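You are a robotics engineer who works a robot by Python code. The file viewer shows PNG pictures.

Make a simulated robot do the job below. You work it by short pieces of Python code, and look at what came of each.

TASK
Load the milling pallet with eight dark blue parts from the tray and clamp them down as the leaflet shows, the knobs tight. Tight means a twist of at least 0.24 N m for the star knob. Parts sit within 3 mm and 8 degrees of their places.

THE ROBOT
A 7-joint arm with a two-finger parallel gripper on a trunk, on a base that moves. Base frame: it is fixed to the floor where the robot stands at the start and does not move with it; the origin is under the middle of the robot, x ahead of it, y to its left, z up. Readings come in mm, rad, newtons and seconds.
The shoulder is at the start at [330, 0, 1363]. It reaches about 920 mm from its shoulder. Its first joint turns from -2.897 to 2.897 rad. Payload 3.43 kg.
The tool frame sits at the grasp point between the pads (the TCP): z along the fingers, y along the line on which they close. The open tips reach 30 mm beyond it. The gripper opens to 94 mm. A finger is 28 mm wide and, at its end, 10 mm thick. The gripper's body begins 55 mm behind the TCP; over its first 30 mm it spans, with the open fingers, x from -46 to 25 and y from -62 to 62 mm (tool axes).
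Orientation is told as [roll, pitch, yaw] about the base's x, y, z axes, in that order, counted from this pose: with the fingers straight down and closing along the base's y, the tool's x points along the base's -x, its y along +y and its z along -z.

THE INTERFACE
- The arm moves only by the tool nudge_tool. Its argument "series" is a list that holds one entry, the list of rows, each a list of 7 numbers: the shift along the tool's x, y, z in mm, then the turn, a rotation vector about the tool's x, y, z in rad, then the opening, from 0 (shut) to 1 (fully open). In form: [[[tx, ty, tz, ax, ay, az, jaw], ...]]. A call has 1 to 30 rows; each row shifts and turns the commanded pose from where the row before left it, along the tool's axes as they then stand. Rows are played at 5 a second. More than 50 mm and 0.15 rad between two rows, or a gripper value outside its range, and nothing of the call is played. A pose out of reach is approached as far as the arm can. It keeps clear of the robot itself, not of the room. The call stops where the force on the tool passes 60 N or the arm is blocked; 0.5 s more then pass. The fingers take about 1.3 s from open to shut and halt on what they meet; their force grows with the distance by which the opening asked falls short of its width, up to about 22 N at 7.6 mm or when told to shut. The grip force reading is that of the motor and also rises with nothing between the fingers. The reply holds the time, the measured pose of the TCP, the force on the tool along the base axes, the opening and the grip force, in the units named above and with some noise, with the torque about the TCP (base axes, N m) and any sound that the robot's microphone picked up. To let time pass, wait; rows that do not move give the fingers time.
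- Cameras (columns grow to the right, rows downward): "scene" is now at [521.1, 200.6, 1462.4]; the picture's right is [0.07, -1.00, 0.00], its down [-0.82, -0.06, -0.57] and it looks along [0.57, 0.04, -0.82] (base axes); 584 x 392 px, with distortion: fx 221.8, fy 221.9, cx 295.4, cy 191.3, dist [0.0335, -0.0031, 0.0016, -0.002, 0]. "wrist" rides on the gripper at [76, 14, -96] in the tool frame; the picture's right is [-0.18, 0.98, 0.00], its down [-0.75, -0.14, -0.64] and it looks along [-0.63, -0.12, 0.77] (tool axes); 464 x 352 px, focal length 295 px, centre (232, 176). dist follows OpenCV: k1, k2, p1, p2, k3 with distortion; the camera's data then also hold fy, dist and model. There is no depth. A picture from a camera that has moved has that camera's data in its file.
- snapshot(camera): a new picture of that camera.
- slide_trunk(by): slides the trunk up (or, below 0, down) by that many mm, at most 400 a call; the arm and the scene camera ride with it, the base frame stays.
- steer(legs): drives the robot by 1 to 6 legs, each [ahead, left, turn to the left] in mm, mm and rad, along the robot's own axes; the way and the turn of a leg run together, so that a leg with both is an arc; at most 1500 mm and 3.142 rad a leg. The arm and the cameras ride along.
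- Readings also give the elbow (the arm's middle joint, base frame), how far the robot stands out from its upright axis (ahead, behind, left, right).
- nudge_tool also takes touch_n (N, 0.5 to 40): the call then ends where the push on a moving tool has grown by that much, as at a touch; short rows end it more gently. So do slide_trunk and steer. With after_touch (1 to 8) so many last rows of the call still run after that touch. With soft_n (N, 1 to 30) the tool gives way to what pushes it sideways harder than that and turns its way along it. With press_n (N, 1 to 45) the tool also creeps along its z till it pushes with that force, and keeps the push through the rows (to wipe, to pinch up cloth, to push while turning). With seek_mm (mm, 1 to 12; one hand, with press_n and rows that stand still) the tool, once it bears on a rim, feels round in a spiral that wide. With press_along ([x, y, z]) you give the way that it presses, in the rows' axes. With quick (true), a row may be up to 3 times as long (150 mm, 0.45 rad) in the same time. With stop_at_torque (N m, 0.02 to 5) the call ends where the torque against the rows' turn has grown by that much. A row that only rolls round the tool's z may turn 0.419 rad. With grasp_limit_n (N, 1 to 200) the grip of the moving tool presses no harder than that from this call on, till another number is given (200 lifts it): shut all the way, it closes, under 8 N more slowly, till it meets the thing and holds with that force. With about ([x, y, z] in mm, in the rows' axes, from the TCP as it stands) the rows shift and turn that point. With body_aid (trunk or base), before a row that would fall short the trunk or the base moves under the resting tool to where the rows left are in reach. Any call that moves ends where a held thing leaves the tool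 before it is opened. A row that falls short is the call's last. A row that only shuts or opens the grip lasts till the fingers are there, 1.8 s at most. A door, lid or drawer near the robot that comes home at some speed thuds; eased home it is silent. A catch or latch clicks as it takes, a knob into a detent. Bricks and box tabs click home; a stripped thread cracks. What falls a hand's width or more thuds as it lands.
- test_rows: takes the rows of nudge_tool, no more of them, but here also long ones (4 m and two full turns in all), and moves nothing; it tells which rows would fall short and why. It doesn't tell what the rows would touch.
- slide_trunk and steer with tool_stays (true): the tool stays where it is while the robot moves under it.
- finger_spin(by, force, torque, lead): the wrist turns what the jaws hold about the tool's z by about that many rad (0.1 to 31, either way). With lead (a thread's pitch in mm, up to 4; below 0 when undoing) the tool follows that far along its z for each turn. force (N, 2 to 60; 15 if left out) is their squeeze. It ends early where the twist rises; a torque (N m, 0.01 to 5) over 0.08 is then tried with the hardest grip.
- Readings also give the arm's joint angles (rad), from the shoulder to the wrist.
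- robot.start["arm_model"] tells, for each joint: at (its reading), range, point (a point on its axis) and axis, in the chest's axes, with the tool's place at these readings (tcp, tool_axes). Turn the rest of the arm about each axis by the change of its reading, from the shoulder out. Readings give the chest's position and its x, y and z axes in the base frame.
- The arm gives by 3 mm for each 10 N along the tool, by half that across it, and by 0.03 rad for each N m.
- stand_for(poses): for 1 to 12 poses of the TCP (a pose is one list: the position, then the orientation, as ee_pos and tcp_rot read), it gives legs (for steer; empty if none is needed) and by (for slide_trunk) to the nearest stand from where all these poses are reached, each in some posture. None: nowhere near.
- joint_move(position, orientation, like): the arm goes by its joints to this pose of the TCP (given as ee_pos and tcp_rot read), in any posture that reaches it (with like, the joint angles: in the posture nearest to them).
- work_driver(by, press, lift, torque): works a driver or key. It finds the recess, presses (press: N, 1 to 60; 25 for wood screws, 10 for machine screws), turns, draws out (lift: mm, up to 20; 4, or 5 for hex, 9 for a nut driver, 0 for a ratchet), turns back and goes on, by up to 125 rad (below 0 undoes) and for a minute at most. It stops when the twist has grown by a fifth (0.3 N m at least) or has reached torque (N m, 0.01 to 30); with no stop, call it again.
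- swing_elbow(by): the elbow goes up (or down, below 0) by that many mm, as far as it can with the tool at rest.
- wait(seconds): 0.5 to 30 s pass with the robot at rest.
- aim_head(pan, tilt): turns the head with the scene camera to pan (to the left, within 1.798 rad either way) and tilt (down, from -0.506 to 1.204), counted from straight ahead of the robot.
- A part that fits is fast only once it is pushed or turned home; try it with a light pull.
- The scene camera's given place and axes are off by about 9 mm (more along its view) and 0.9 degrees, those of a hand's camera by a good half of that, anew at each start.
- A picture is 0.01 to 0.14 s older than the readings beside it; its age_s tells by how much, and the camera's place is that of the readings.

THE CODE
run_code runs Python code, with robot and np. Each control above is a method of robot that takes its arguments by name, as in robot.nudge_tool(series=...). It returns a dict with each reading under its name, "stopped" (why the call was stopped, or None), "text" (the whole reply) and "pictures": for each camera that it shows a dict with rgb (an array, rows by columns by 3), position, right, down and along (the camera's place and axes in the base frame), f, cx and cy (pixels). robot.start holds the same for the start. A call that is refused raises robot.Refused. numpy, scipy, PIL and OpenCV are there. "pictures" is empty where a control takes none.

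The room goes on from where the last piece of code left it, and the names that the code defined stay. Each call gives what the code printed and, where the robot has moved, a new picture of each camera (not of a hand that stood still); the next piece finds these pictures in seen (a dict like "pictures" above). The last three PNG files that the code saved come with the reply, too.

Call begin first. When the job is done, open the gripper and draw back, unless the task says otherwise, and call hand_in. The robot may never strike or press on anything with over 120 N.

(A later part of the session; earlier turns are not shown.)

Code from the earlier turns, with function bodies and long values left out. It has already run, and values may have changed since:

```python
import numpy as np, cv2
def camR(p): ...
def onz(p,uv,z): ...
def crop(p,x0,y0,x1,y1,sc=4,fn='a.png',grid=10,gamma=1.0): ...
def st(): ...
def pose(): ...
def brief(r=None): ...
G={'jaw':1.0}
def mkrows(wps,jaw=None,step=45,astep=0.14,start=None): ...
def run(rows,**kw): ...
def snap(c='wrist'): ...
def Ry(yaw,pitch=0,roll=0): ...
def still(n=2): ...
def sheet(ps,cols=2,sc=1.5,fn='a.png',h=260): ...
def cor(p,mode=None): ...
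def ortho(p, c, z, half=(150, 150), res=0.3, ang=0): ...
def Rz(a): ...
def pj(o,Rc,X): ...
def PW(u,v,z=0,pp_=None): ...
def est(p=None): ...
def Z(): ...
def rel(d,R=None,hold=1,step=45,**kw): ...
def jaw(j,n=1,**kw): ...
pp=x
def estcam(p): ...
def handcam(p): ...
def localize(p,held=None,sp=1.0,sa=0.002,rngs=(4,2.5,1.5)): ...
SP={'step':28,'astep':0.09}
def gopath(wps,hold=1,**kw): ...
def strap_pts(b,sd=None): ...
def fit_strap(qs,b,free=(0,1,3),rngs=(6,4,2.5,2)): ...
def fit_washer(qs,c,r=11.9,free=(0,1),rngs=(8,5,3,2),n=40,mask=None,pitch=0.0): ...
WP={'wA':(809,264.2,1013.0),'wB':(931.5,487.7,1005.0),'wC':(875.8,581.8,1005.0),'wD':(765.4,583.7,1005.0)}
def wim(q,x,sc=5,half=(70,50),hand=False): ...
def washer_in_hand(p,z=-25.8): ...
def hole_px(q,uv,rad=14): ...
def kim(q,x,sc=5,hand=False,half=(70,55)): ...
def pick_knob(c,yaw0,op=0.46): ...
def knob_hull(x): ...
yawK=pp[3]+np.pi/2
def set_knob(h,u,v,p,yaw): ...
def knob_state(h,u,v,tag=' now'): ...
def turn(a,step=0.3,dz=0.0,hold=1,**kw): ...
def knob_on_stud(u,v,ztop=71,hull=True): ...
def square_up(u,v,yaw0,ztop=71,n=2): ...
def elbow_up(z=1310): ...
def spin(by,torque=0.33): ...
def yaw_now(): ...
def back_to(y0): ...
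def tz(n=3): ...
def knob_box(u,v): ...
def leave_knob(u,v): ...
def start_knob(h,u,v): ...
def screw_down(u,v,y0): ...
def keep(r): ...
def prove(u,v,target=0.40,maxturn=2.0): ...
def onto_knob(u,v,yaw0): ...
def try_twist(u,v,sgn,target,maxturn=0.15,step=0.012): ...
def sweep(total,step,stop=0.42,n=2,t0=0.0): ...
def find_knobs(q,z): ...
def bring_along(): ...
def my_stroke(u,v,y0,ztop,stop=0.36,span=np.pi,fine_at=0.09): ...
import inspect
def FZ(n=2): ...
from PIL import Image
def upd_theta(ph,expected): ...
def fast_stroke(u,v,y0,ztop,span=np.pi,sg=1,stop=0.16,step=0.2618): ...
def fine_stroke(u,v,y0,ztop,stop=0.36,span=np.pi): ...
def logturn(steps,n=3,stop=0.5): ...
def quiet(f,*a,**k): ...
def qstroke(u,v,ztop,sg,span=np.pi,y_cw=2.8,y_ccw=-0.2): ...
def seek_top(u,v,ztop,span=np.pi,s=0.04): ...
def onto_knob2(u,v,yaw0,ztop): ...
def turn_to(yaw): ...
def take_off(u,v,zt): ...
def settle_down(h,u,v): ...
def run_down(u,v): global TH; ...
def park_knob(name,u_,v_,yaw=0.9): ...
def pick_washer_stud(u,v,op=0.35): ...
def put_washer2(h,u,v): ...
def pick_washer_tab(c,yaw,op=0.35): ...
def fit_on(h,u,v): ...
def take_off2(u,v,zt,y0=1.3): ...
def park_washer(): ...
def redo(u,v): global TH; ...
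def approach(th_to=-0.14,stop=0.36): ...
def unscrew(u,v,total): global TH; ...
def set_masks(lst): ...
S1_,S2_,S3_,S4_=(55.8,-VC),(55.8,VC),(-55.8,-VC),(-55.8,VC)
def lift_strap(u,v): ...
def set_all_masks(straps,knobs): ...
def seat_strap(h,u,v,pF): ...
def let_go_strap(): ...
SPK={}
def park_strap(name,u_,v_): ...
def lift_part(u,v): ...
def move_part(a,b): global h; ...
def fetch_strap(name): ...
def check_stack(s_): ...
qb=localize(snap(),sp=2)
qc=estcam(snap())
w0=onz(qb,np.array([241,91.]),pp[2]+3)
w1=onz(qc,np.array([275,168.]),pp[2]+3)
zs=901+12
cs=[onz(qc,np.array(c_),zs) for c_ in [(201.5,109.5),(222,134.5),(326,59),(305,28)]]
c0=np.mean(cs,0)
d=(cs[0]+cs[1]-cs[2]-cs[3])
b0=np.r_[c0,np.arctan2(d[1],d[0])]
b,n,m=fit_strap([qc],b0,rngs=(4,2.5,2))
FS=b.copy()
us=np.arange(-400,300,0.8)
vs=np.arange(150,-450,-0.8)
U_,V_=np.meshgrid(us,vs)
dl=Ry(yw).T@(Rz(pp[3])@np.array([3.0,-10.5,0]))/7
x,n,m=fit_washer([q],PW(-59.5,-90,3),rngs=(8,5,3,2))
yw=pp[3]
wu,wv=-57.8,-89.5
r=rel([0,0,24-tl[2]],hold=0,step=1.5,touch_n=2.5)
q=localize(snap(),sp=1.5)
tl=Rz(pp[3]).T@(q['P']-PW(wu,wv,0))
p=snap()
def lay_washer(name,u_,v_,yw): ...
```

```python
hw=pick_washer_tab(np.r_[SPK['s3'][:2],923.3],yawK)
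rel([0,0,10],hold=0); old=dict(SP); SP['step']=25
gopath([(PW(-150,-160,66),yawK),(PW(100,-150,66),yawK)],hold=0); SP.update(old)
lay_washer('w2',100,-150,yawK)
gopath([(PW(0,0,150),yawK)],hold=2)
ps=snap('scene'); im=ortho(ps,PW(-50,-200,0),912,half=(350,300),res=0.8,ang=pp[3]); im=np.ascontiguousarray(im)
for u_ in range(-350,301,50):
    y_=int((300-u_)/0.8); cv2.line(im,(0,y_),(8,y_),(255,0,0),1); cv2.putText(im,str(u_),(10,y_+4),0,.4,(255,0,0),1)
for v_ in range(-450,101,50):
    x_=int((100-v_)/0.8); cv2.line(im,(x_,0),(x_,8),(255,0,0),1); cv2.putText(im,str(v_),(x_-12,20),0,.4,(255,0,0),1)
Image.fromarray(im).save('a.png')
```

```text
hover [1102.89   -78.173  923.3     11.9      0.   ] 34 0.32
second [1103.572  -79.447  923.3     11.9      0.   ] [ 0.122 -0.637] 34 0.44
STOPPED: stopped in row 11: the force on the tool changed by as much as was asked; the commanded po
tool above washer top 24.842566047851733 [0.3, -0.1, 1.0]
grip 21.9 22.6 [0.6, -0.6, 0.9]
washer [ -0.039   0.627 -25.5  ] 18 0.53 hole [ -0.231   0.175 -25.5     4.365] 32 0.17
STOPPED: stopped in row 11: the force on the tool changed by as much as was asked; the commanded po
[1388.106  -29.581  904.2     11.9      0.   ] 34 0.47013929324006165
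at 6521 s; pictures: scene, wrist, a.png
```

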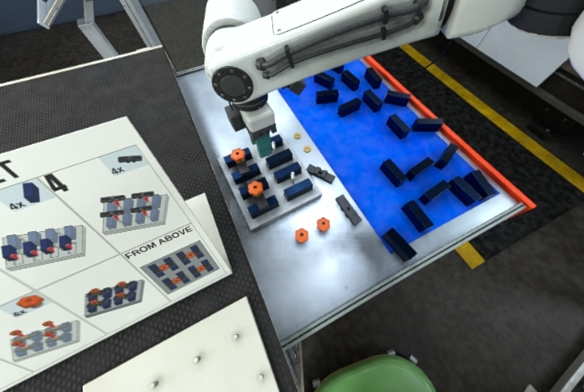

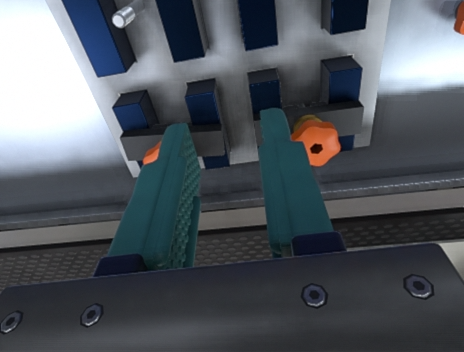

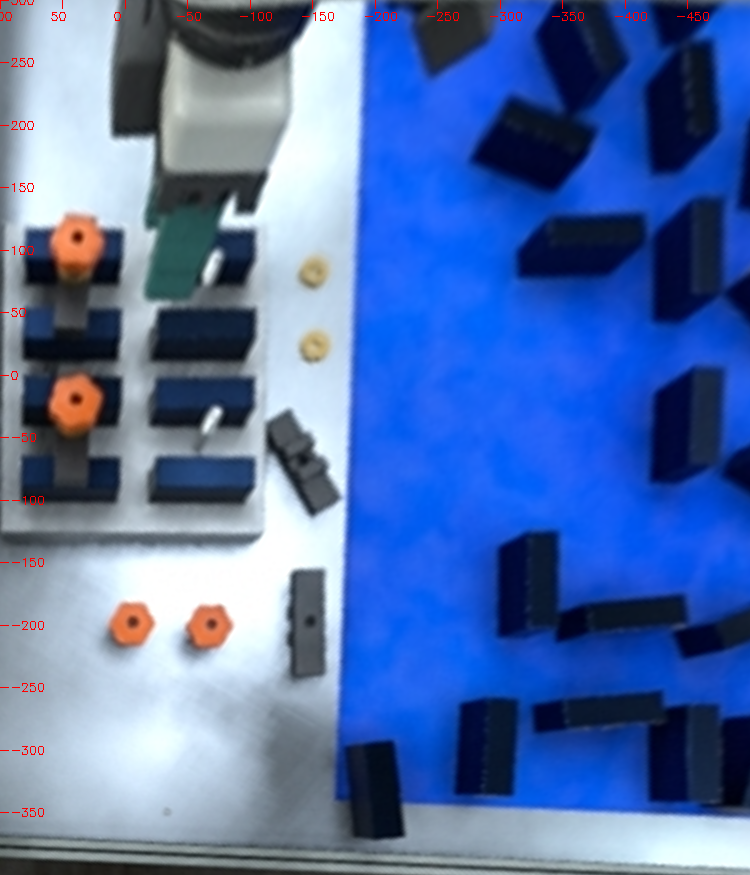

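```python
def grab_strap(b0,ztop):
    yw=b0[3]; G['jaw']=0.42; P_,_=est(); zs_=PW(0,0,120)[2]
    gopath([((P_[0],P_[1],max(P_[2],zs_)),yaw_now()),(np.r_[b0[:2],zs_],yw),(np.r_[b0[:2],ztop+62],yw)],hold=2); elbow_up()
    b0=np.r_[b0[:2],ztop,yw]
    q=estcam(snap()); b,n,m=fit_strap([q],b0,rngs=(5,3,2)); print(b,n,round(m,2)); assert n>22
    yw=b[3]-0.008; run(mkrows([(np.r_[b[:2],ztop+37],Ry(yw))],start=(q['P'],q['R']),step=10)+[Z()]*3)
    q=estcam(snap()); b,n,m=fit_strap([q],b,rngs=(4,2.5,2)); d=np.r_[b[:2],ztop+15.0]-q['P']; print(b,n,round(m,2),d); assert np.abs(d[:2]).max()<3
    r=rel(d,hold=0,step=4,touch_n=3); assert not r.get('stopped')
    still(2); zt_=ztop-est()[0][2]; jaw(0.0); still(3); print('grip',st()['width'],st()['wrist_force'],zt_); assert 20<st()['width']<26
    rel([0,0,6],step=3,hold=0); keep(robot.wait(seconds=2)); rel([0,0,10],step=5,hold=2); p=snap()
    hb,n,m=fit_strap([handcam(p)],[0,0,zt_,0.004],free=(0,1)); print('in hand',hb,n,round(m,2))
    return dict(hb=hb,pF=[hb[0]-0.3,0.1,zt_])
def strap_to(h,s_):
    old=dict(SP); SP['step']=25; P_,_=est(); tl=Rz(pp[3]).T@(P_-PW(0,0,0))
    try: gopath([(PW(tl[0],tl[1],45),pp[3]),(PW(s_[0],-150,45),pp[3]),(PW(s_[0],-150,102),pp[3])],hold=0)
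    finally: SP.update(old)
    e=seat_strap2(h,*s_,h['pF']); return e
exec(inspect.getsource(seat_strap).replace('def seat_strap(','def seat_strap2(').replace("gopath([((P_[0],P_[1],max(P_[2],PW(0,0,120)[2])),yw),(PW(u,v,120),yw),(PW(u,v,102),yw)],hold=2)","gopath([(PW(u,v,102),yw)],hold=2)"))
hs=grab_strap(np.r_[SPK['s3'][:2],0,pp[3]],920.3)
e=strap_to(hs,S1_)
crop(hs['end'],130,40,330,240,4,'a.png',grid=0,gamma=0.7)
if e[2]<40: let_go_strap(); set_all_masks([S1_,S2_,S4_],[S2_,S4_])
```

```text
[1101.44   -77.436  920.3      0.177] 28 0.23
[1103.303  -78.678  920.3      0.214] 41 0.2 [  0.331  -0.902 -21.843]
grip 24.4 [-0.5, -0.9, -0.5] -15.188545952668846
in hand [ -0.946   0.162 -15.189   0.004] 16 0.2
 low [ 0.514  0.129 72.858] 26 0.28
 low [ 0.343  0.053 69.573] 24 0.21
STOPPED: stopped in row 8: the force on the tool changed by as much as was asked; the commanded pos
 end [ 0.103 -1.058 54.106] 24 0.31 [-0.6, -0.1, -3.3]
STOPPED: stopped in row 9: the force on the tool changed by as much as was asked; the commanded pos
 end [ 0.052  0.122 37.617] 26 0.35 [-0.8, -0.1, -1.2]
pressed 5 [-0.8 -0.3  3.1]
at 6557 s; pictures: scene, wrist, a.png
```

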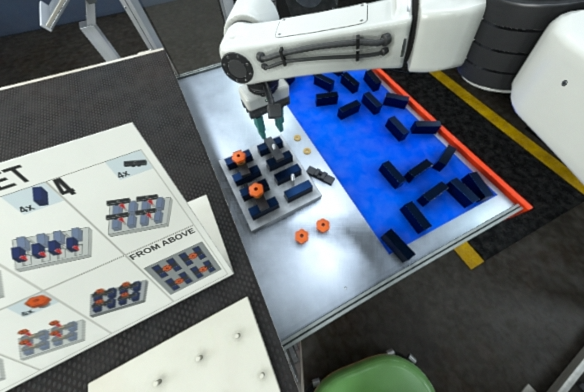

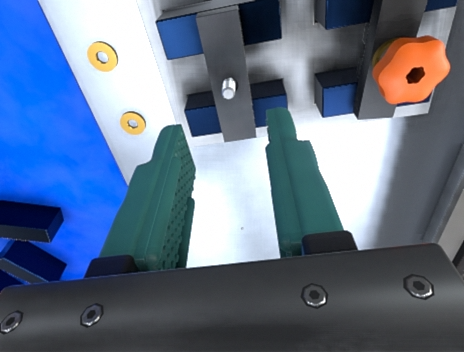

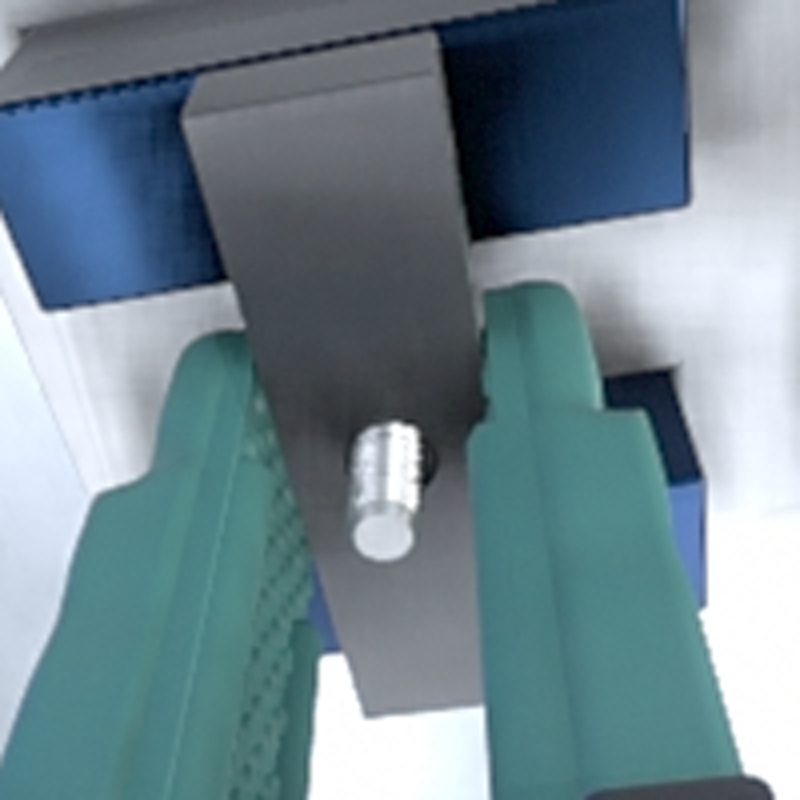

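```python
yw=FS[3]; G['jaw']=0.37
gopath([(PW(-59,-139,125),yw),(np.r_[FS[:2],913+62],yw)],hold=3); elbow_up()
q=estcam(snap()); b,n,m=fit_strap([q],FS,rngs=(5,3,2)); print(b,n,round(m,2)); assert n>22
sh=-4*Rz(b[3])[:,0]; yw=b[3]-0.008
run(mkrows([(np.r_[b[:2],913+44]+sh,Ry(yw))],start=(q['P'],q['R']),step=10)+[Z()]*3)
q=estcam(snap()); b,n,m=fit_strap([q],b,rngs=(4,2.5,2)); d=np.r_[b[:2],931.5]+sh-q['P']; print(b,n,round(m,2),d); assert np.abs(d[:2]).max()<3
r=rel(d,hold=0,step=4,touch_n=3); print(r.get('stopped'),est()[0]); assert est()[0][2]<934
still(1); jaw(0.0); still(3); print('grip',st()['width'],st()['wrist_force']); assert 20<st()['width']<26
rel([0,0,12],step=4,hold=0)
old=dict(SP); SP['step']=20; z_=est()[0][2]-pp[2]
gopath([(PW(-70,-200,z_),yw),(PW(-20,-222,z_),yawK)],hold=1); SP.update(old)
r=rel([0,0,-20],step=1.5,hold=0,touch_n=3); assert r.get('stopped')
for i in range(10):
    Fb,Tb,Pb=FZ(2)
    if Fb[2]>2.5: break
    run([[0,0,0.5,0,0,0,0.0],Z()])
Pm=est()[0]; print(i,Fb,Pm)
jaw(0.6); still(2); rel([0,0,40],step=10,hold=3)
q=estcam(snap()); b,n,m=fit_strap([q],np.r_[Pm[:2]+4*Rz(yawK)[:2,0],Pm[2]-18.5,yawK],rngs=(5,3,2)); print(b,n,round(m,2)); FS=b.copy()
```

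```text
[1230.777  -50.188  913.       0.73 ] 38 0.16
[1229.904  -49.769  913.       0.73 ] 39 0.19 [ -0.05   -0.222 -25.836]
None [1226.724  -51.395  932.004]
grip 23.7 [1.2, -0.5, 0.3]
STOPPED: stopped in row 8: the force on the tool changed by as much as was asked; the commanded pos
4 [-1.7  1.   3.5] [1285.54  -125.861  935.175]
[1285.396 -122.543  916.675    1.778] 39 0.46
at 6580 s; pictures: scene, wrist
```

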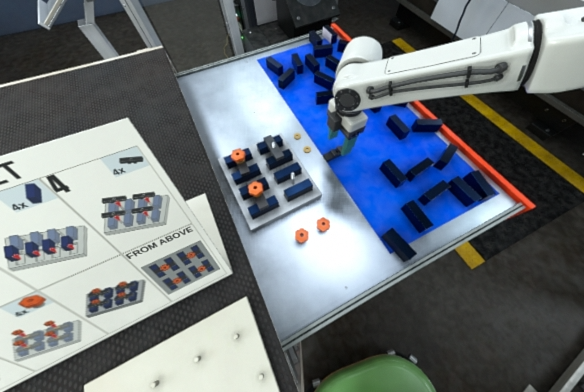

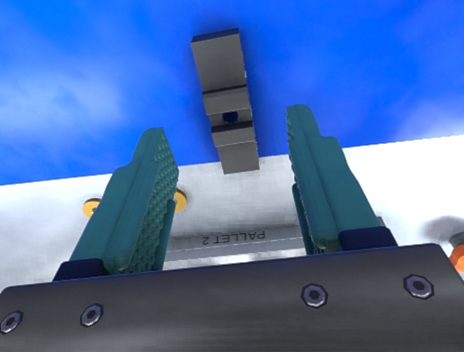

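```python
import inspect
r=robot.wait(seconds=0.5)
print(r['text'])
print(pp,FS,yawK)
```

```text
t: 6580.3
ee_pos: [1286.0, -123.6, 973.2]
tcp_rot: [0.0, -0.003, 1.774]
wrist_force: [0.5, 0.9, 0.0]
mean force: [0.07, 0.17, -0.13]
ft_torque: [-0.01, 0.0, 0.01]
width: 56.1
grip_force: 0.1
joint angles: [0.792, 1.494, -2.014, 1.682, 1.438, -1.138, -0.843]
elbow: [1027.5, -301.2, 1321.7]
trunk travel left (down, up): [-559.0, 51.0]
robot x, y, heading: [413.3, -58.5, -0.004]
stands out: [923.0, 450.0, 325.0, 328.0]
chest position: [745.0, -62.9, 1364.8]
chest axes: [[1.0, -0.0051, -0.0002], [0.0051, 1.0, 0.0], [0.0002, 0.0, 1.0]]
head pan, tilt: [-0.3, 1.1]
[1260.221   96.675  924.408    0.204] [1285.396 -122.543  916.675    1.778] 1.7746800556672968
at 6580 s; pictures: scene, wrist
```

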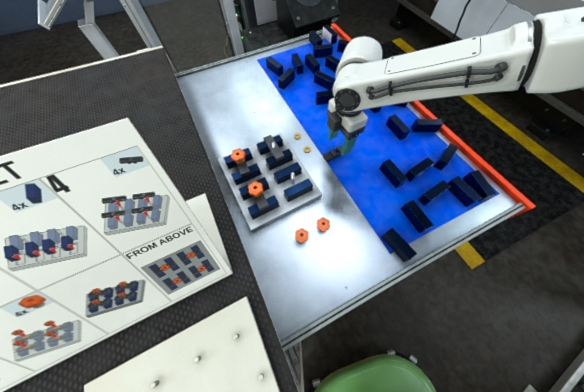

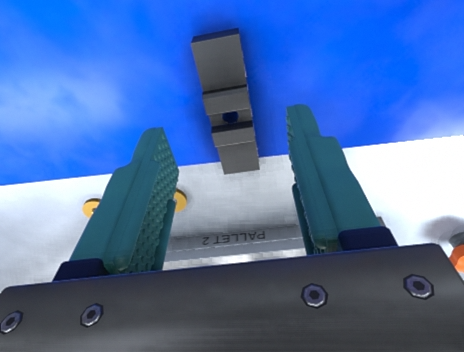

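```python
yw=pp[3]
for a in(-0.7,0.87):
    R=Ry(yw,a); print(a,'z',R[:,2],'x',R[:,0])
def tst(wps):
    rows=mkrows(wps,start=est(),step=400,astep=0.6)
    print(len(rows),robot.test_rows(series=[rows])['text'])
c=np.r_[FS[:2],0]
for a0,a1 in((-0.7,0.87),(0.7,-0.87)):
    tst([(c+[0,0,1010],Ry(1.0)),(c+[0,0,1010],Ry(yw)),(c+[0,0,1000],Ry(yw,a0)),(c+[0,0,938],Ry(yw,a0)),(c+[0,0,960],Ry(yw,a0)),(c+[0,0,960],Ry(yw,a1)),(c+[0,0,935],Ry(yw,a1))])
```

```text
-0.7 z [ 0.631  0.13  -0.765] x [-0.749 -0.155 -0.644]
0.87 z [-0.748 -0.155 -0.645] x [-0.631 -0.131  0.764]
12 would fall short: row 11, 12 (row 11: the arm is stretched; short by 2.0 mm and 0.157 rad; the last pose is in reach with the trunk moved by -150.0 mm; with body_aid the robot looks for a place from which the rows are in reach)
12 would fall short: row 7 (row 7: the arm is stretched; short by 11.0 mm and 0.0 rad; another posture of the arm reaches the last pose; with body_aid the robot looks for a place from which the rows are in reach)
at 6580 s; pictures: scene, wrist
```

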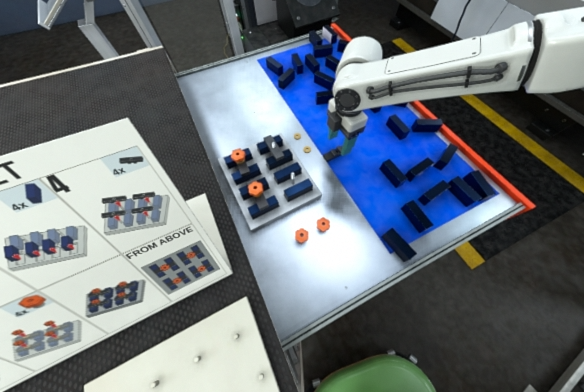

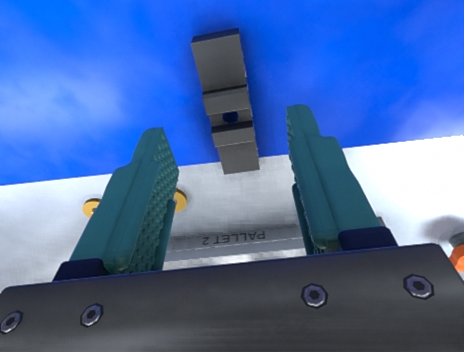

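```python
for u_ in(-70,-100,-130):
    c2=PW(u_,-230,0); c2[2]=0
    tst([(c+[0,0,1010],Ry(1.0)),(c+[0,0,1010],Ry(yw)),(c+[0,0,1000],Ry(yw,-0.7)),(c+[0,0,938],Ry(yw,-0.7)),(c+[0,0,960],Ry(yw,-0.7)),(c2+[0,0,965],Ry(yw,0)),(c2+[0,0,960],Ry(yw,0.87)),(c2+[0,0,935],Ry(yw,0.87))])
ps=snap('scene'); 
try: ps=cor(ps)
except Exception as e: print(e)
im=ortho(ps,PW(-60,-200,0),905,half=(330,260),res=0.8,ang=pp[3]).copy()
for u_ in range(-350,251,50):
    y=int((330-(u_+60))/0.8); cv2.putText(im,str(u_),(2,y),0,.4,(255,255,0),1); cv2.line(im,(30,y),(40,y),(255,255,0),1)
for v_ in range(-450,51,50):
    x=int((260-(v_+200))/0.8); cv2.putText(im,str(v_),(x-10,20),0,.4,(255,255,0),1); cv2.line(im,(x,24),(x,34),(255,255,0),1)
Image.fromarray(im).save('a.png')
```

```text
13 every row is in reach
13 every row is in reach
13 every row is in reach
at 6580 s; pictures: scene, wrist, a.png
```

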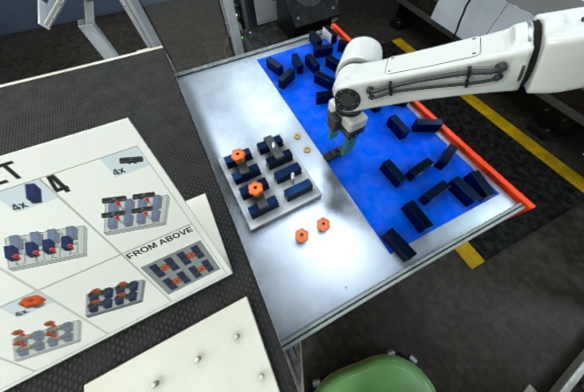

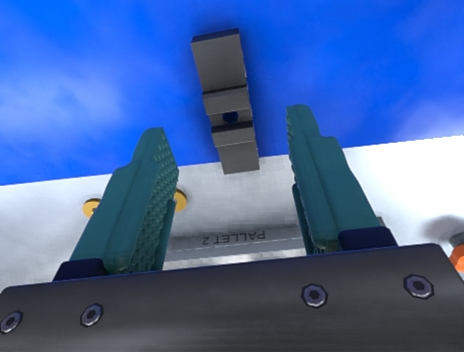

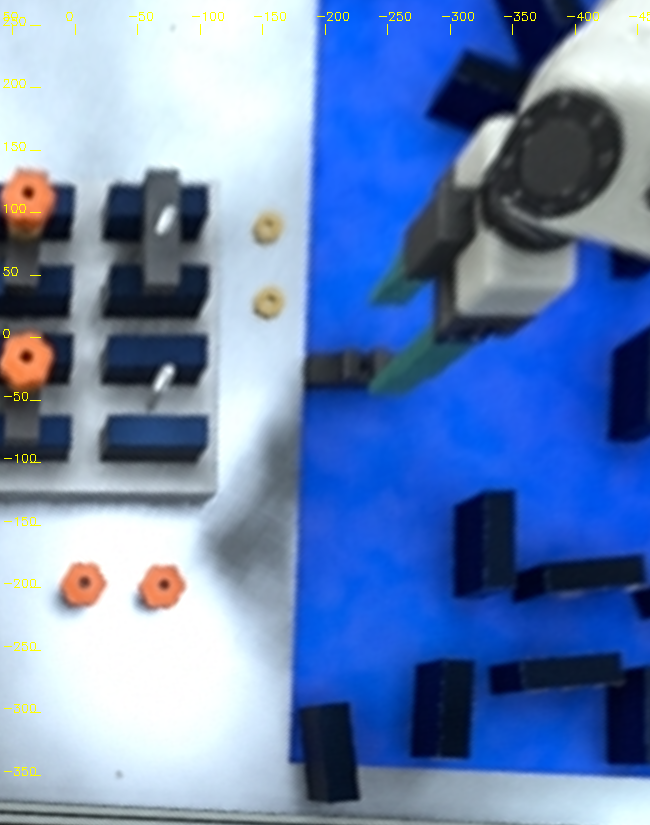

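```python
G['jaw']=1.0
gopath([(np.r_[FS[:2],1010],yaw_now()),(np.r_[FS[:2],1010],pp[3]),(np.r_[FS[:2],975],pp[3])],hold=2); elbow_up()
q=estcam(snap()); b,n,m=fit_strap([q],FS,rngs=(5,3,2)); print(b,n,m)
def drawX(q,X,im=None,sc=3,col=(255,0,0)):
    if im is None: im=cv2.resize(q['rgb'],None,fx=sc,fy=sc,interpolation=cv2.INTER_CUBIC)
    for U in pj(q['position'],camR(q),np.array(X,float)): cv2.circle(im,(int((U[0]+.5)*sc),int((U[1]+.5)*sc)),2,col,-1)
    return im
Image.fromarray(drawX(q,strap_pts(b)[0])).save('a.png'); brief()
```

```text
[1284.441 -122.138  916.675    1.778] 39 0.1654939454467328
t 6585.2 pos [1284.9, -123.4, 974.6] rot [0.001, 0.004, 0.205] F [-0.4, -1.3, 0.5] T [-0.01, 0.01, 0.01] w 93.9 g 0.1 q [0.808, 1.463, -1.972, 1.688, 1.408, -1.19, 0.723] elb [1022.3, -307.0, 1306.9]
at 6585 s; pictures: scene, wrist, a.png
```

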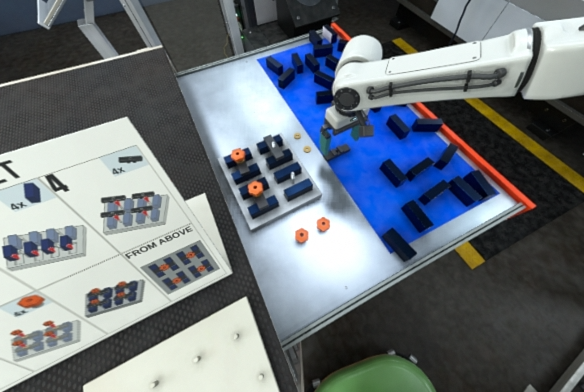

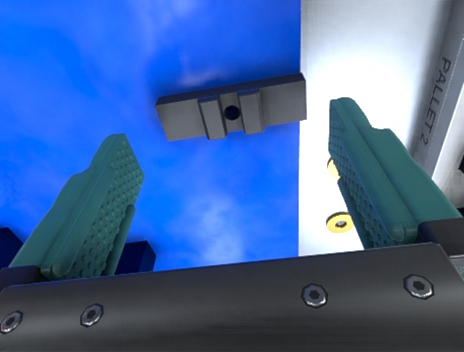

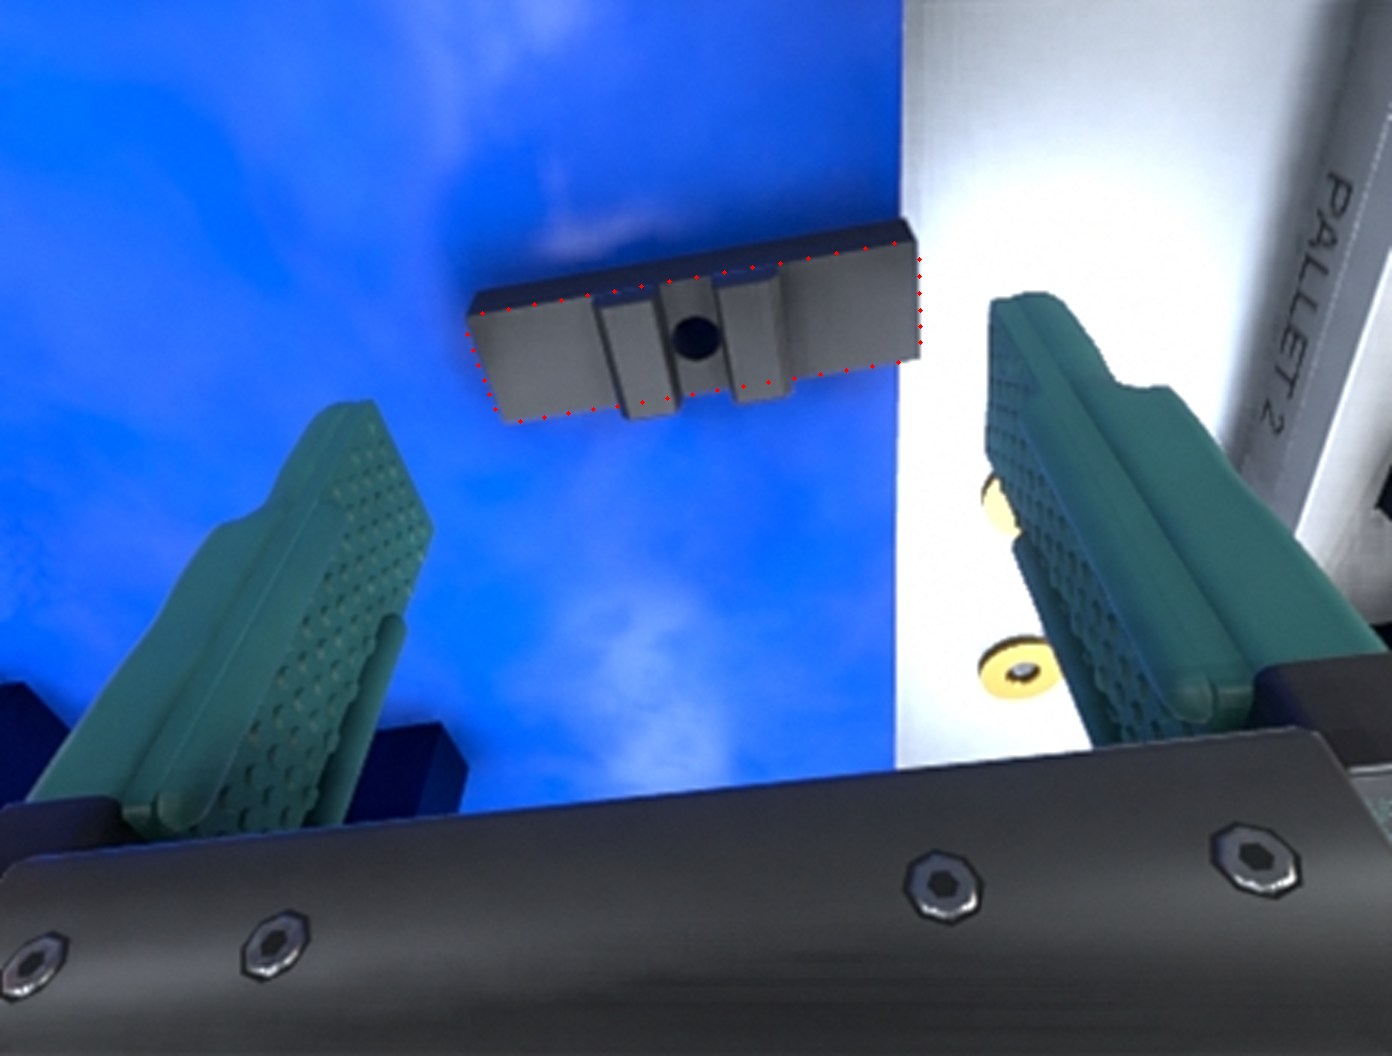

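```python
FS=b.copy(); yw=FS[3]-np.pi/2; eu=Rz(yw)[:,0]; ev=Rz(yw)[:,1]; ZM=904.6
def goP(wps,step=15,astep=0.07,hold=2,**kw):
    rows=mkrows(wps,start=est(),step=step,astep=astep)+[Z()]*hold
    r=None
    for i in range(0,len(rows),30):
        t=robot.test_rows(series=[rows[i:i+30]])['text']
        if 'every' not in t: raise RuntimeError(t)
        r=run(rows[i:i+30],**kw)
        if r.get('stopped'): break
    return r
Pg=np.r_[FS[:2],ZM+32.2]-17.5*eu
goP([(Pg+[0,0,45],Ry(yw,-0.7)),(Pg+[0,0,20],Ry(yw,-0.7))]); brief()
q=estcam(snap()); b,n,m=fit_strap([q],FS,rngs=(5,3,2)); print(b,n,m,(b[:3]-q['P'])@Rz(yw))
Image.fromarray(drawX(q,strap_pts(b)[0],sc=2)).save('a.png')
```

```text
t 6588.3 pos [1268.3, -127.0, 956.2] rot [-0.001, -0.702, 0.204] F [-0.3, 0.1, -0.7] T [0.01, 0.0, 0.0] w 93.9 g 0.1 q [1.227, 1.155, -2.133, 1.958, 0.304, -0.822, 1.082] elb [885.5, -366.1, 1195.7]
[1281.283 -123.804  916.675    1.782] 31 0.1298549895688247 [ 13.641  -0.075 -40.201]
at 6588 s; pictures: scene, wrist, a.png
```

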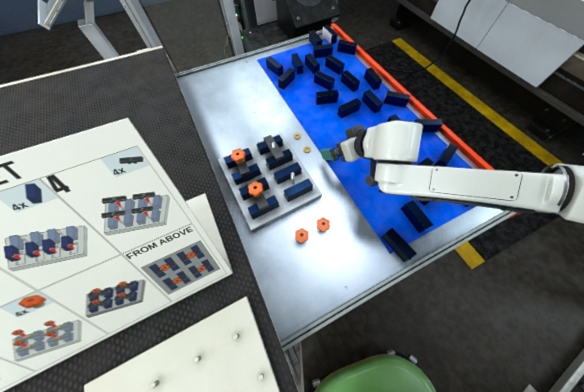

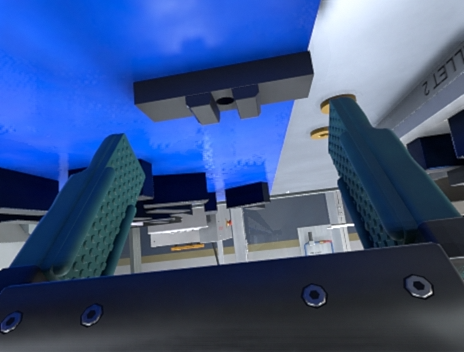

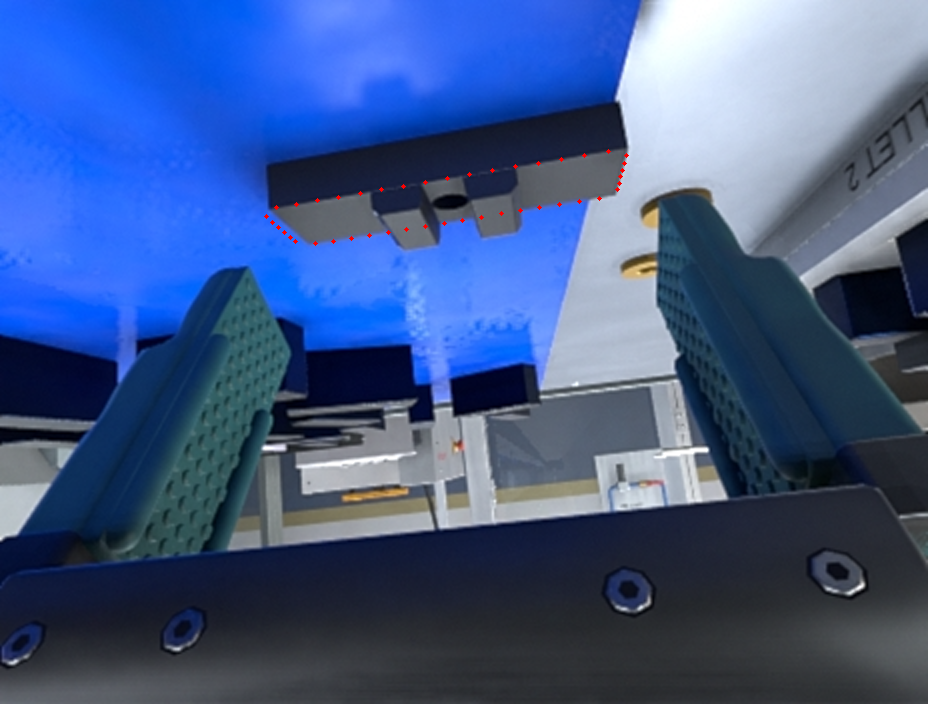

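```python
b2,n,m=fit_strap([q],FS,free=(0,1,2,3),rngs=(5,3,2)); print(b2,n,m,(b2[:3]-q['P'])@Rz(yw))
r=rel([0,0,-12],step=3,hold=0,touch_n=3); brief()
if not r.get('stopped'):
    r=rel([0,0,-11],step=1.0,hold=0,touch_n=2.5); brief()
print(FZ(2))
q=estcam(snap()); print(q['P']); b2,n,m=fit_strap([q],b2,free=(0,1,2,3),rngs=(4,3,2)); print(b2,n,m,(b2[:3]-q['P'])@Rz(yw))
Image.fromarray(drawX(q,strap_pts(b2)[0],sc=2)).save('a.png')
```

```text
[1284.681 -122.33   914.897    1.781] 38 0.1104821762564934 [ 17.27    0.667 -41.978]
t 6589.8 pos [1268.8, -125.3, 944.1] rot [-0.001, -0.702, 0.204] F [0.7, 0.7, 0.2] T [-0.01, 0.0, 0.02] w 93.9 g 0.1 q [1.225, 1.127, -2.142, 1.93, 0.283, -0.81, 1.077] elb [885.9, -359.2, 1189.1]
t 6592.3 pos [1267.6, -126.2, 934.7] rot [-0.001, -0.702, 0.204] F [0.2, 0.4, 0.5] T [-0.03, 0.0, 0.0] w 93.9 g 0.1 q [1.229, 1.107, -2.15, 1.904, 0.269, -0.794, 1.07] elb [880.5, -355.7, 1179.4]
(array([ 0.8,  0. , -0.8]), array([-0.01, -0.04,  0.02]), array([1267.6, -126.1,  934.8]))
[1266.771 -126.007  934.565]
[1283.84  -122.351  915.719    1.783] 40 0.11315449277544712 [ 17.456   0.065 -18.846]
at 6593 s; pictures: scene, wrist, a.png
```

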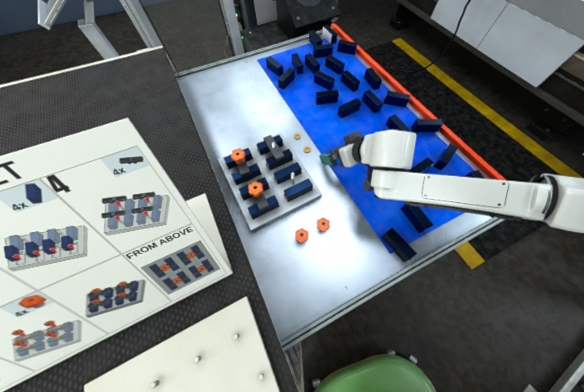

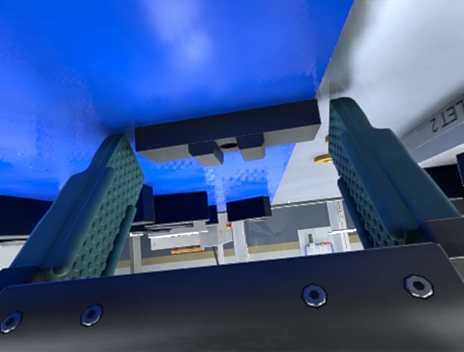

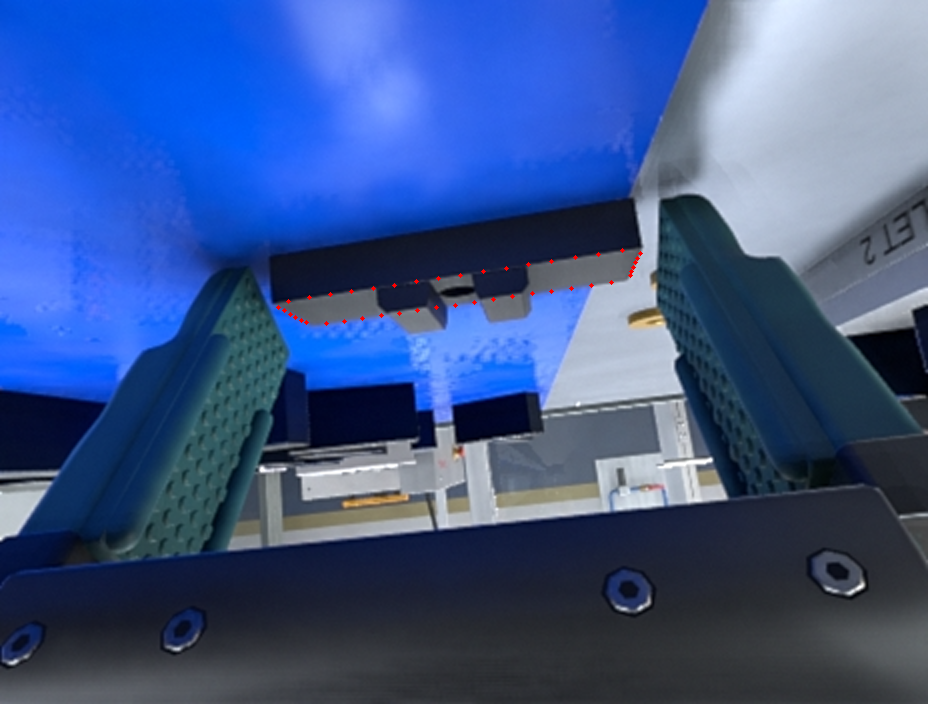

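```python
r=rel([0,0,-4],step=0.7,hold=0,touch_n=2.5); brief()
Fb,Tb,Pb=FZ(2); print(Fb,Tb,Pb)
if r.get('stopped'): rel([0,0,1.0],step=1,hold=2)
q=estcam(snap()); b2,n,m=fit_strap([q],b2,free=(0,1,2,3),rngs=(4,3,2)); print(b2,n,m,(b2[:3]-q['P'])@Rz(yw))
jaw(0.0); print(FZ(3)); brief()
```

```text
STOPPED: stopped in row 3: the force on the tool changed by as much as was asked; the commanded pos
t 6594.1 pos [1268.7, -125.4, 933.6] rot [-0.003, -0.702, 0.204] F [0.1, 0.9, 1.1] T [-0.03, -0.05, 0.02] w 93.9 g 0.1 q [1.227, 1.103, -2.149, 1.902, 0.267, -0.796, 1.07] elb [883.1, -356.2, 1177.5]
[-0.6  0.4  0.5] [-0.06 -0.02  0.  ] [1268.7 -125.5  933.6]
[1284.733 -122.515  915.094    1.782] 43 0.10008983755544318 [ 16.89   -0.205 -19.773]
(array([0.1, 0.7, 3. ]), array([0.  , 0.02, 0.  ]), array([1269. , -126.6,  936.8]))
t 6597.8 pos [1269.0, -126.6, 936.8] rot [-0.001, -0.702, 0.204] F [0.1, 0.7, 3.0] T [0.0, 0.02, 0.0] w 83.6 g 21.7 q [1.229, 1.107, -2.147, 1.908, 0.272, -0.798, 1.068] elb [880.6, -357.0, 1178.6]
at 6598 s; pictures: scene, wrist
```

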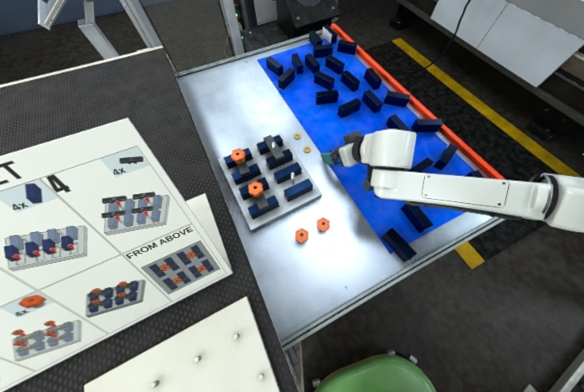

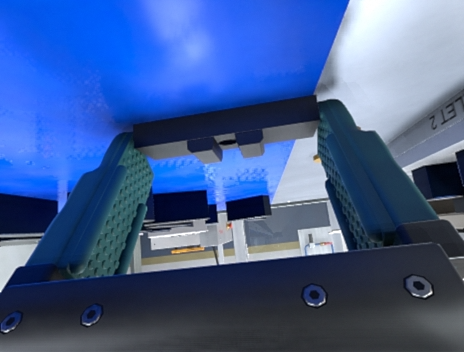

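```python
p0=snap(); q=estcam(p0); bb,n,m=fit_strap([q],b2,free=(0,1,2,3),rngs=(4,3,2)); print(bb,n,m,(bb[:3]-q['P'])@Rz(yw))
Ct=q['R'].T@(bb[:3]-[0,0,6]-q['P']); print('centre in tool',Ct)
rel([0,0,8],step=2,hold=0); r=keep(robot.wait(seconds=3)); print(r['text'].split('\n')[3:7]); p1=snap()
sheet([p0,p1],sc=2,h=220)
```

```text
[1283.917 -122.73   915.855    1.782] 29 0.09130770685843649 [ 16.428  -0.228 -20.296]
centre in tool [ 4.449 -0.15  30.685]
['wrist_force: [0.0, 0.7, -1.9]', 'mean force: [0.12, -0.02, -1.98]', 'ft_torque: [-0.02, 0.03, -0.03]', 'width: 83.6']
at 6602 s; pictures: scene, wrist, a.png
```

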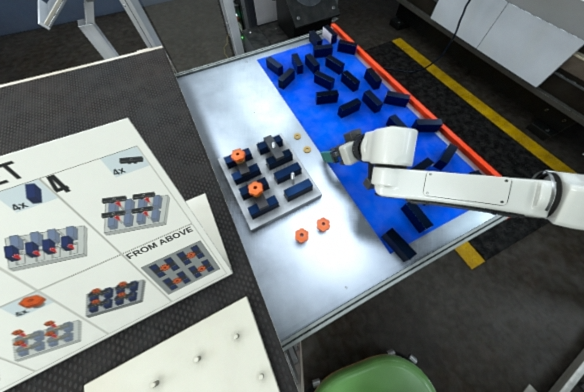

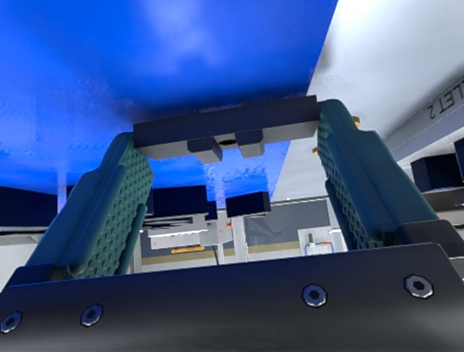

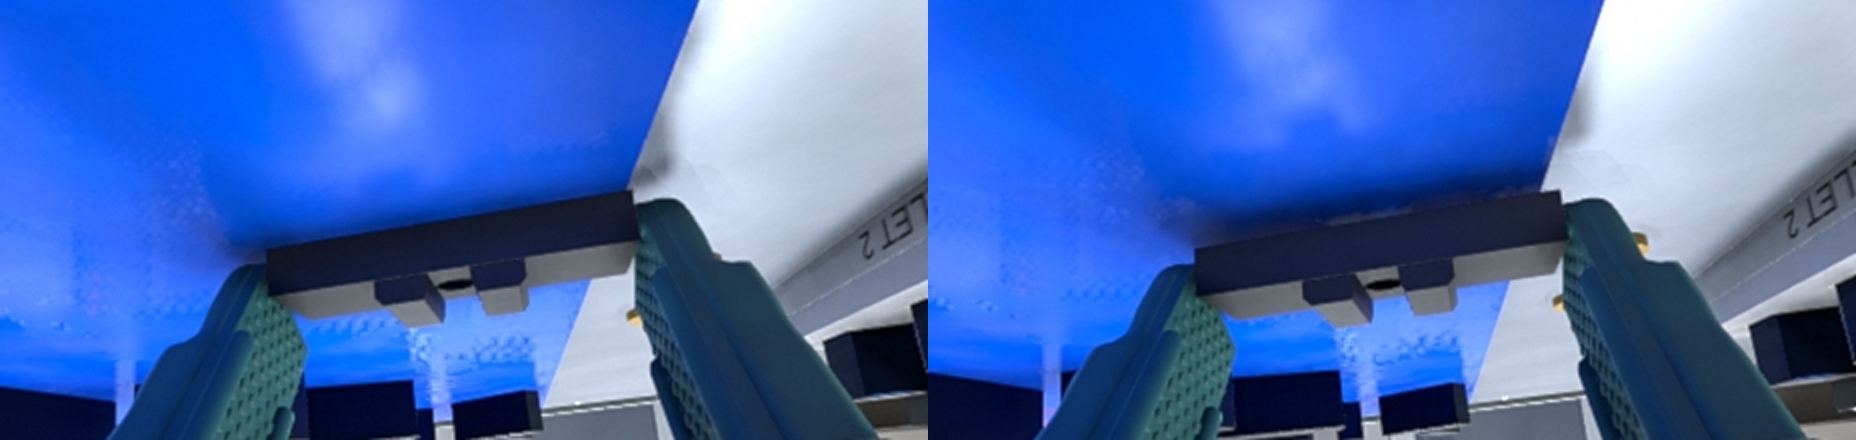

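```python
def about_wps(C0,C1,a0,a1,n,Ct,yw):
    out=[]
    for i in range(1,n+1):
        R=Ry(yw,a0+(a1-a0)*i/n); C=C0+(C1-C0)*i/n; out.append((C-R@Ct,R))
    return out
P_,R_=est(); C0=P_+R_@Ct; C1=np.r_[C0[:2],926.]; C2=PW(-70,-228,0); C2[2]=926.
r=goP([(C1-Ry(yw,-0.7)@Ct,Ry(yw,-0.7))]+about_wps(C1,C2,-0.7,0.0,14,Ct,yw),step=6,astep=0.06); brief(); elbow_up(); brief()
```

```text
t 6605.7 pos [1241.9, -142.2, 958.0] rot [-0.001, 0.001, 0.211] F [-0.1, -0.3, -2.0] T [-0.02, -0.04, -0.01] w 83.6 g 22.2 q [0.899, 1.478, -2.066, 1.824, 1.335, -1.122, 0.787] elb [1000.0, -331.1, 1314.3]
t 6605.7 pos [1241.9, -142.2, 958.0] rot [-0.001, 0.001, 0.211] F [-0.1, -0.3, -2.0] T [-0.02, -0.04, -0.01] w 83.6 g 22.2 q [0.899, 1.478, -2.066, 1.824, 1.335, -1.122, 0.787] elb [1000.0, -331.1, 1314.3]
at 6606 s; pictures: scene, wrist
```

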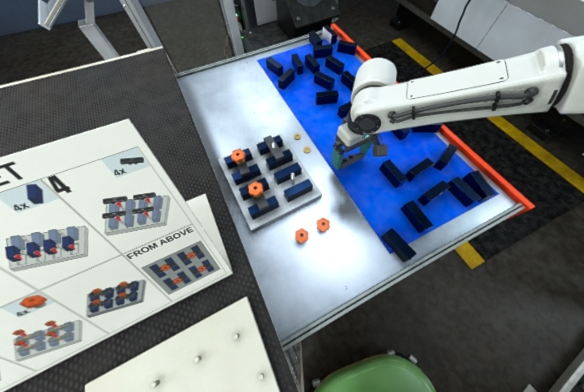

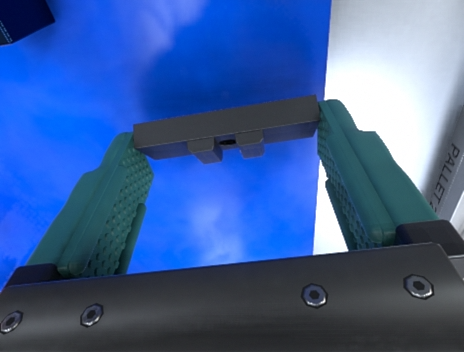

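```python
r=goP(about_wps(C2,C2,0.0,0.87,16,Ct,yw),step=6,astep=0.06); brief(); P_,R_=est(); print(P_+R_@Ct)
```

```text
NOTE: out of reach, approached as far as the arm can: row 16 (row 16: the arm is stretched; short by 2.0 mm and 0.052 rad)
t 6609.6 pos [1262.8, -135.8, 943.5] rot [0.008, 0.797, 0.213] F [0.5, 1.1, -2.2] T [0.02, -0.04, 0.0] w 83.6 g 22.1 q [0.154, 1.183, -1.674, 0.374, 1.552, -1.97, 0.037] elb [1089.1, -79.8, 1216.4]
[1238.272 -140.345  926.118]
at 6610 s; pictures: scene, wrist
```

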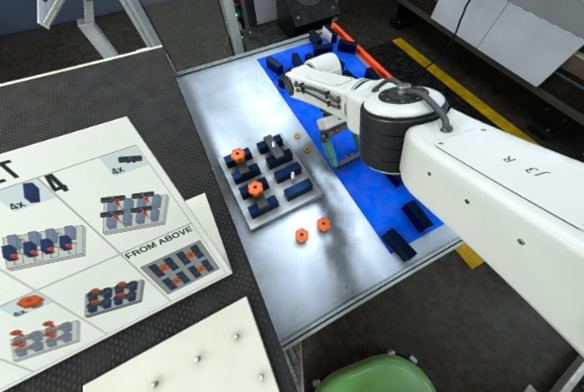

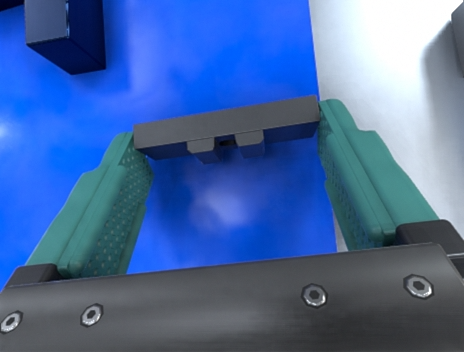

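```python
C3=PW(-110,-226,0); C3[2]=926.
r=goP(about_wps(C2,C3,0.797,0.797,8,Ct,yw)+about_wps(C3,C3,0.797,0.87,2,Ct,yw),step=6,astep=0.06); brief(); P_,R_=est(); print(P_+R_@Ct); print(st()['trunk travel left (down, up)'])
```

```text
t 6612.3 pos [1224.8, -142.4, 943.1] rot [-0.01, 0.868, 0.199] F [0.0, -0.2, -2.4] T [0.0, -0.04, 0.0] w 83.6 g 21.9 q [0.4, 1.258, -1.922, 0.874, 1.805, -1.937, 0.316] elb [1078.8, -165.7, 1239.0]
[1198.366 -146.721  926.99 ]
[-559.0, 51.0]
at 6612 s; pictures: scene, wrist
```

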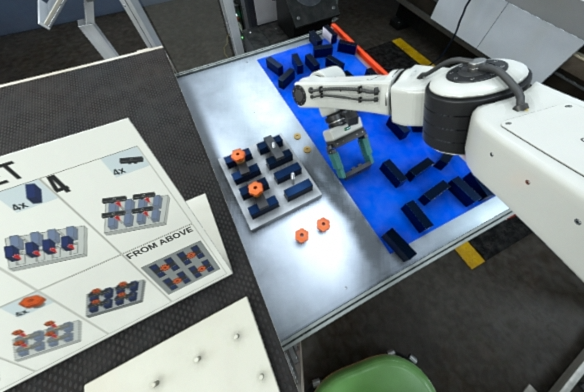

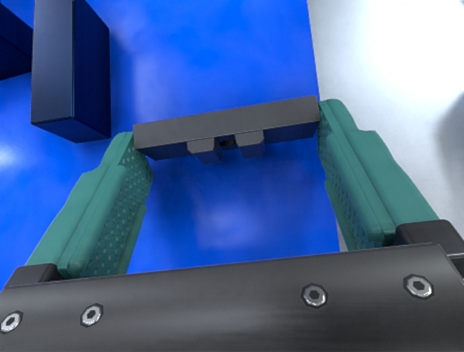

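```python
q=estcam(snap())
for uv in[(110,138),(107,28)]: print(Rz(pp[3]).T@(onz(q,np.array(uv,float),904)-PW(0,0,0)))
C4=PW(-105,-216,0); C4[2]=923.
r=goP([(C4-Ry(yw,0.87)@Ct,Ry(yw,0.87))],step=4); brief()
r=rel([0,0,-10],step=0.8,hold=0,touch_n=2.5); brief(); print(FZ(3)); P_,R_=est(); print(P_+R_@Ct)
```

```text
[-124.085 -298.731  -20.408]
[-198.675 -298.413  -20.408]
t 6613.3 pos [1227.5, -130.7, 938.8] rot [0.005, 0.866, 0.207] F [-0.3, -0.2, -2.1] T [0.02, -0.08, 0.02] w 83.6 g 21.9 q [0.356, 1.276, -1.981, 0.84, 1.876, -1.899, 0.298] elb [1084.6, -153.2, 1243.2]
STOPPED: stopped in row 10: the force on the tool changed by as much as was asked; the commanded po
t 6615.9 pos [1226.6, -130.6, 933.3] rot [0.003, 0.866, 0.207] F [0.8, 0.3, -2.7] T [0.0, -0.06, -0.01] w 83.6 g 22.5 q [0.34, 1.26, -1.977, 0.803, 1.862, -1.899, 0.279] elb [1084.6, -146.0, 1235.7]
(array([ 0.1, -0.6, -2.9]), array([ 0.01, -0.06, -0.01]), array([1226.6, -130.6,  933.3]))
[1200.636 -135.951  916.622]
at 6617 s; pictures: scene, wrist
```

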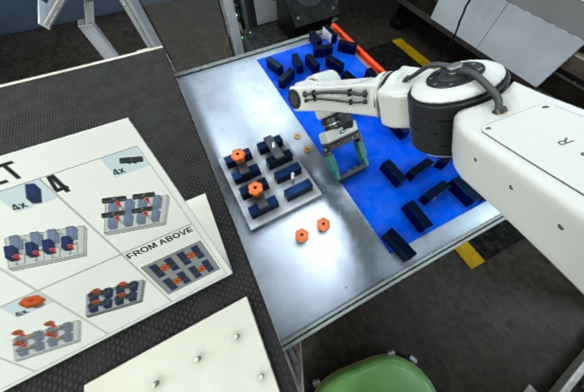

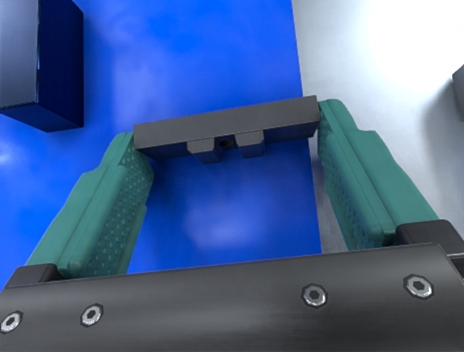

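```python
def settle(thr=0.5,n=8,dz=0.4):
    for i in range(n):
        Fb,Tb,Pb=FZ(2)
        if Fb[2]>thr: break
        R=pose()[1]; d=R.T@np.array([0,0,-dz]); run([[float(d[0]),float(d[1]),float(d[2]),0,0,0,G['jaw']],Z()])
    print('settled',i,Fb,Pb); return Fb
Fb=settle(); p0=snap()
if Fb[2]>0.5:
    jaw(1.0); still(3); p1=snap(); P_,R_=est(); print(P_+R_@Ct)
    rel([0,0,25],step=5,hold=2); p2=snap(); sheet([p0,p1,p2],sc=2,h=220)
```

```text
settled 1 [ 1.2 -0.8  1.2] [1226.5 -130.5  933. ]
[1200.265 -134.924  916.482]
at 6622 s; pictures: scene, wrist, a.png
```

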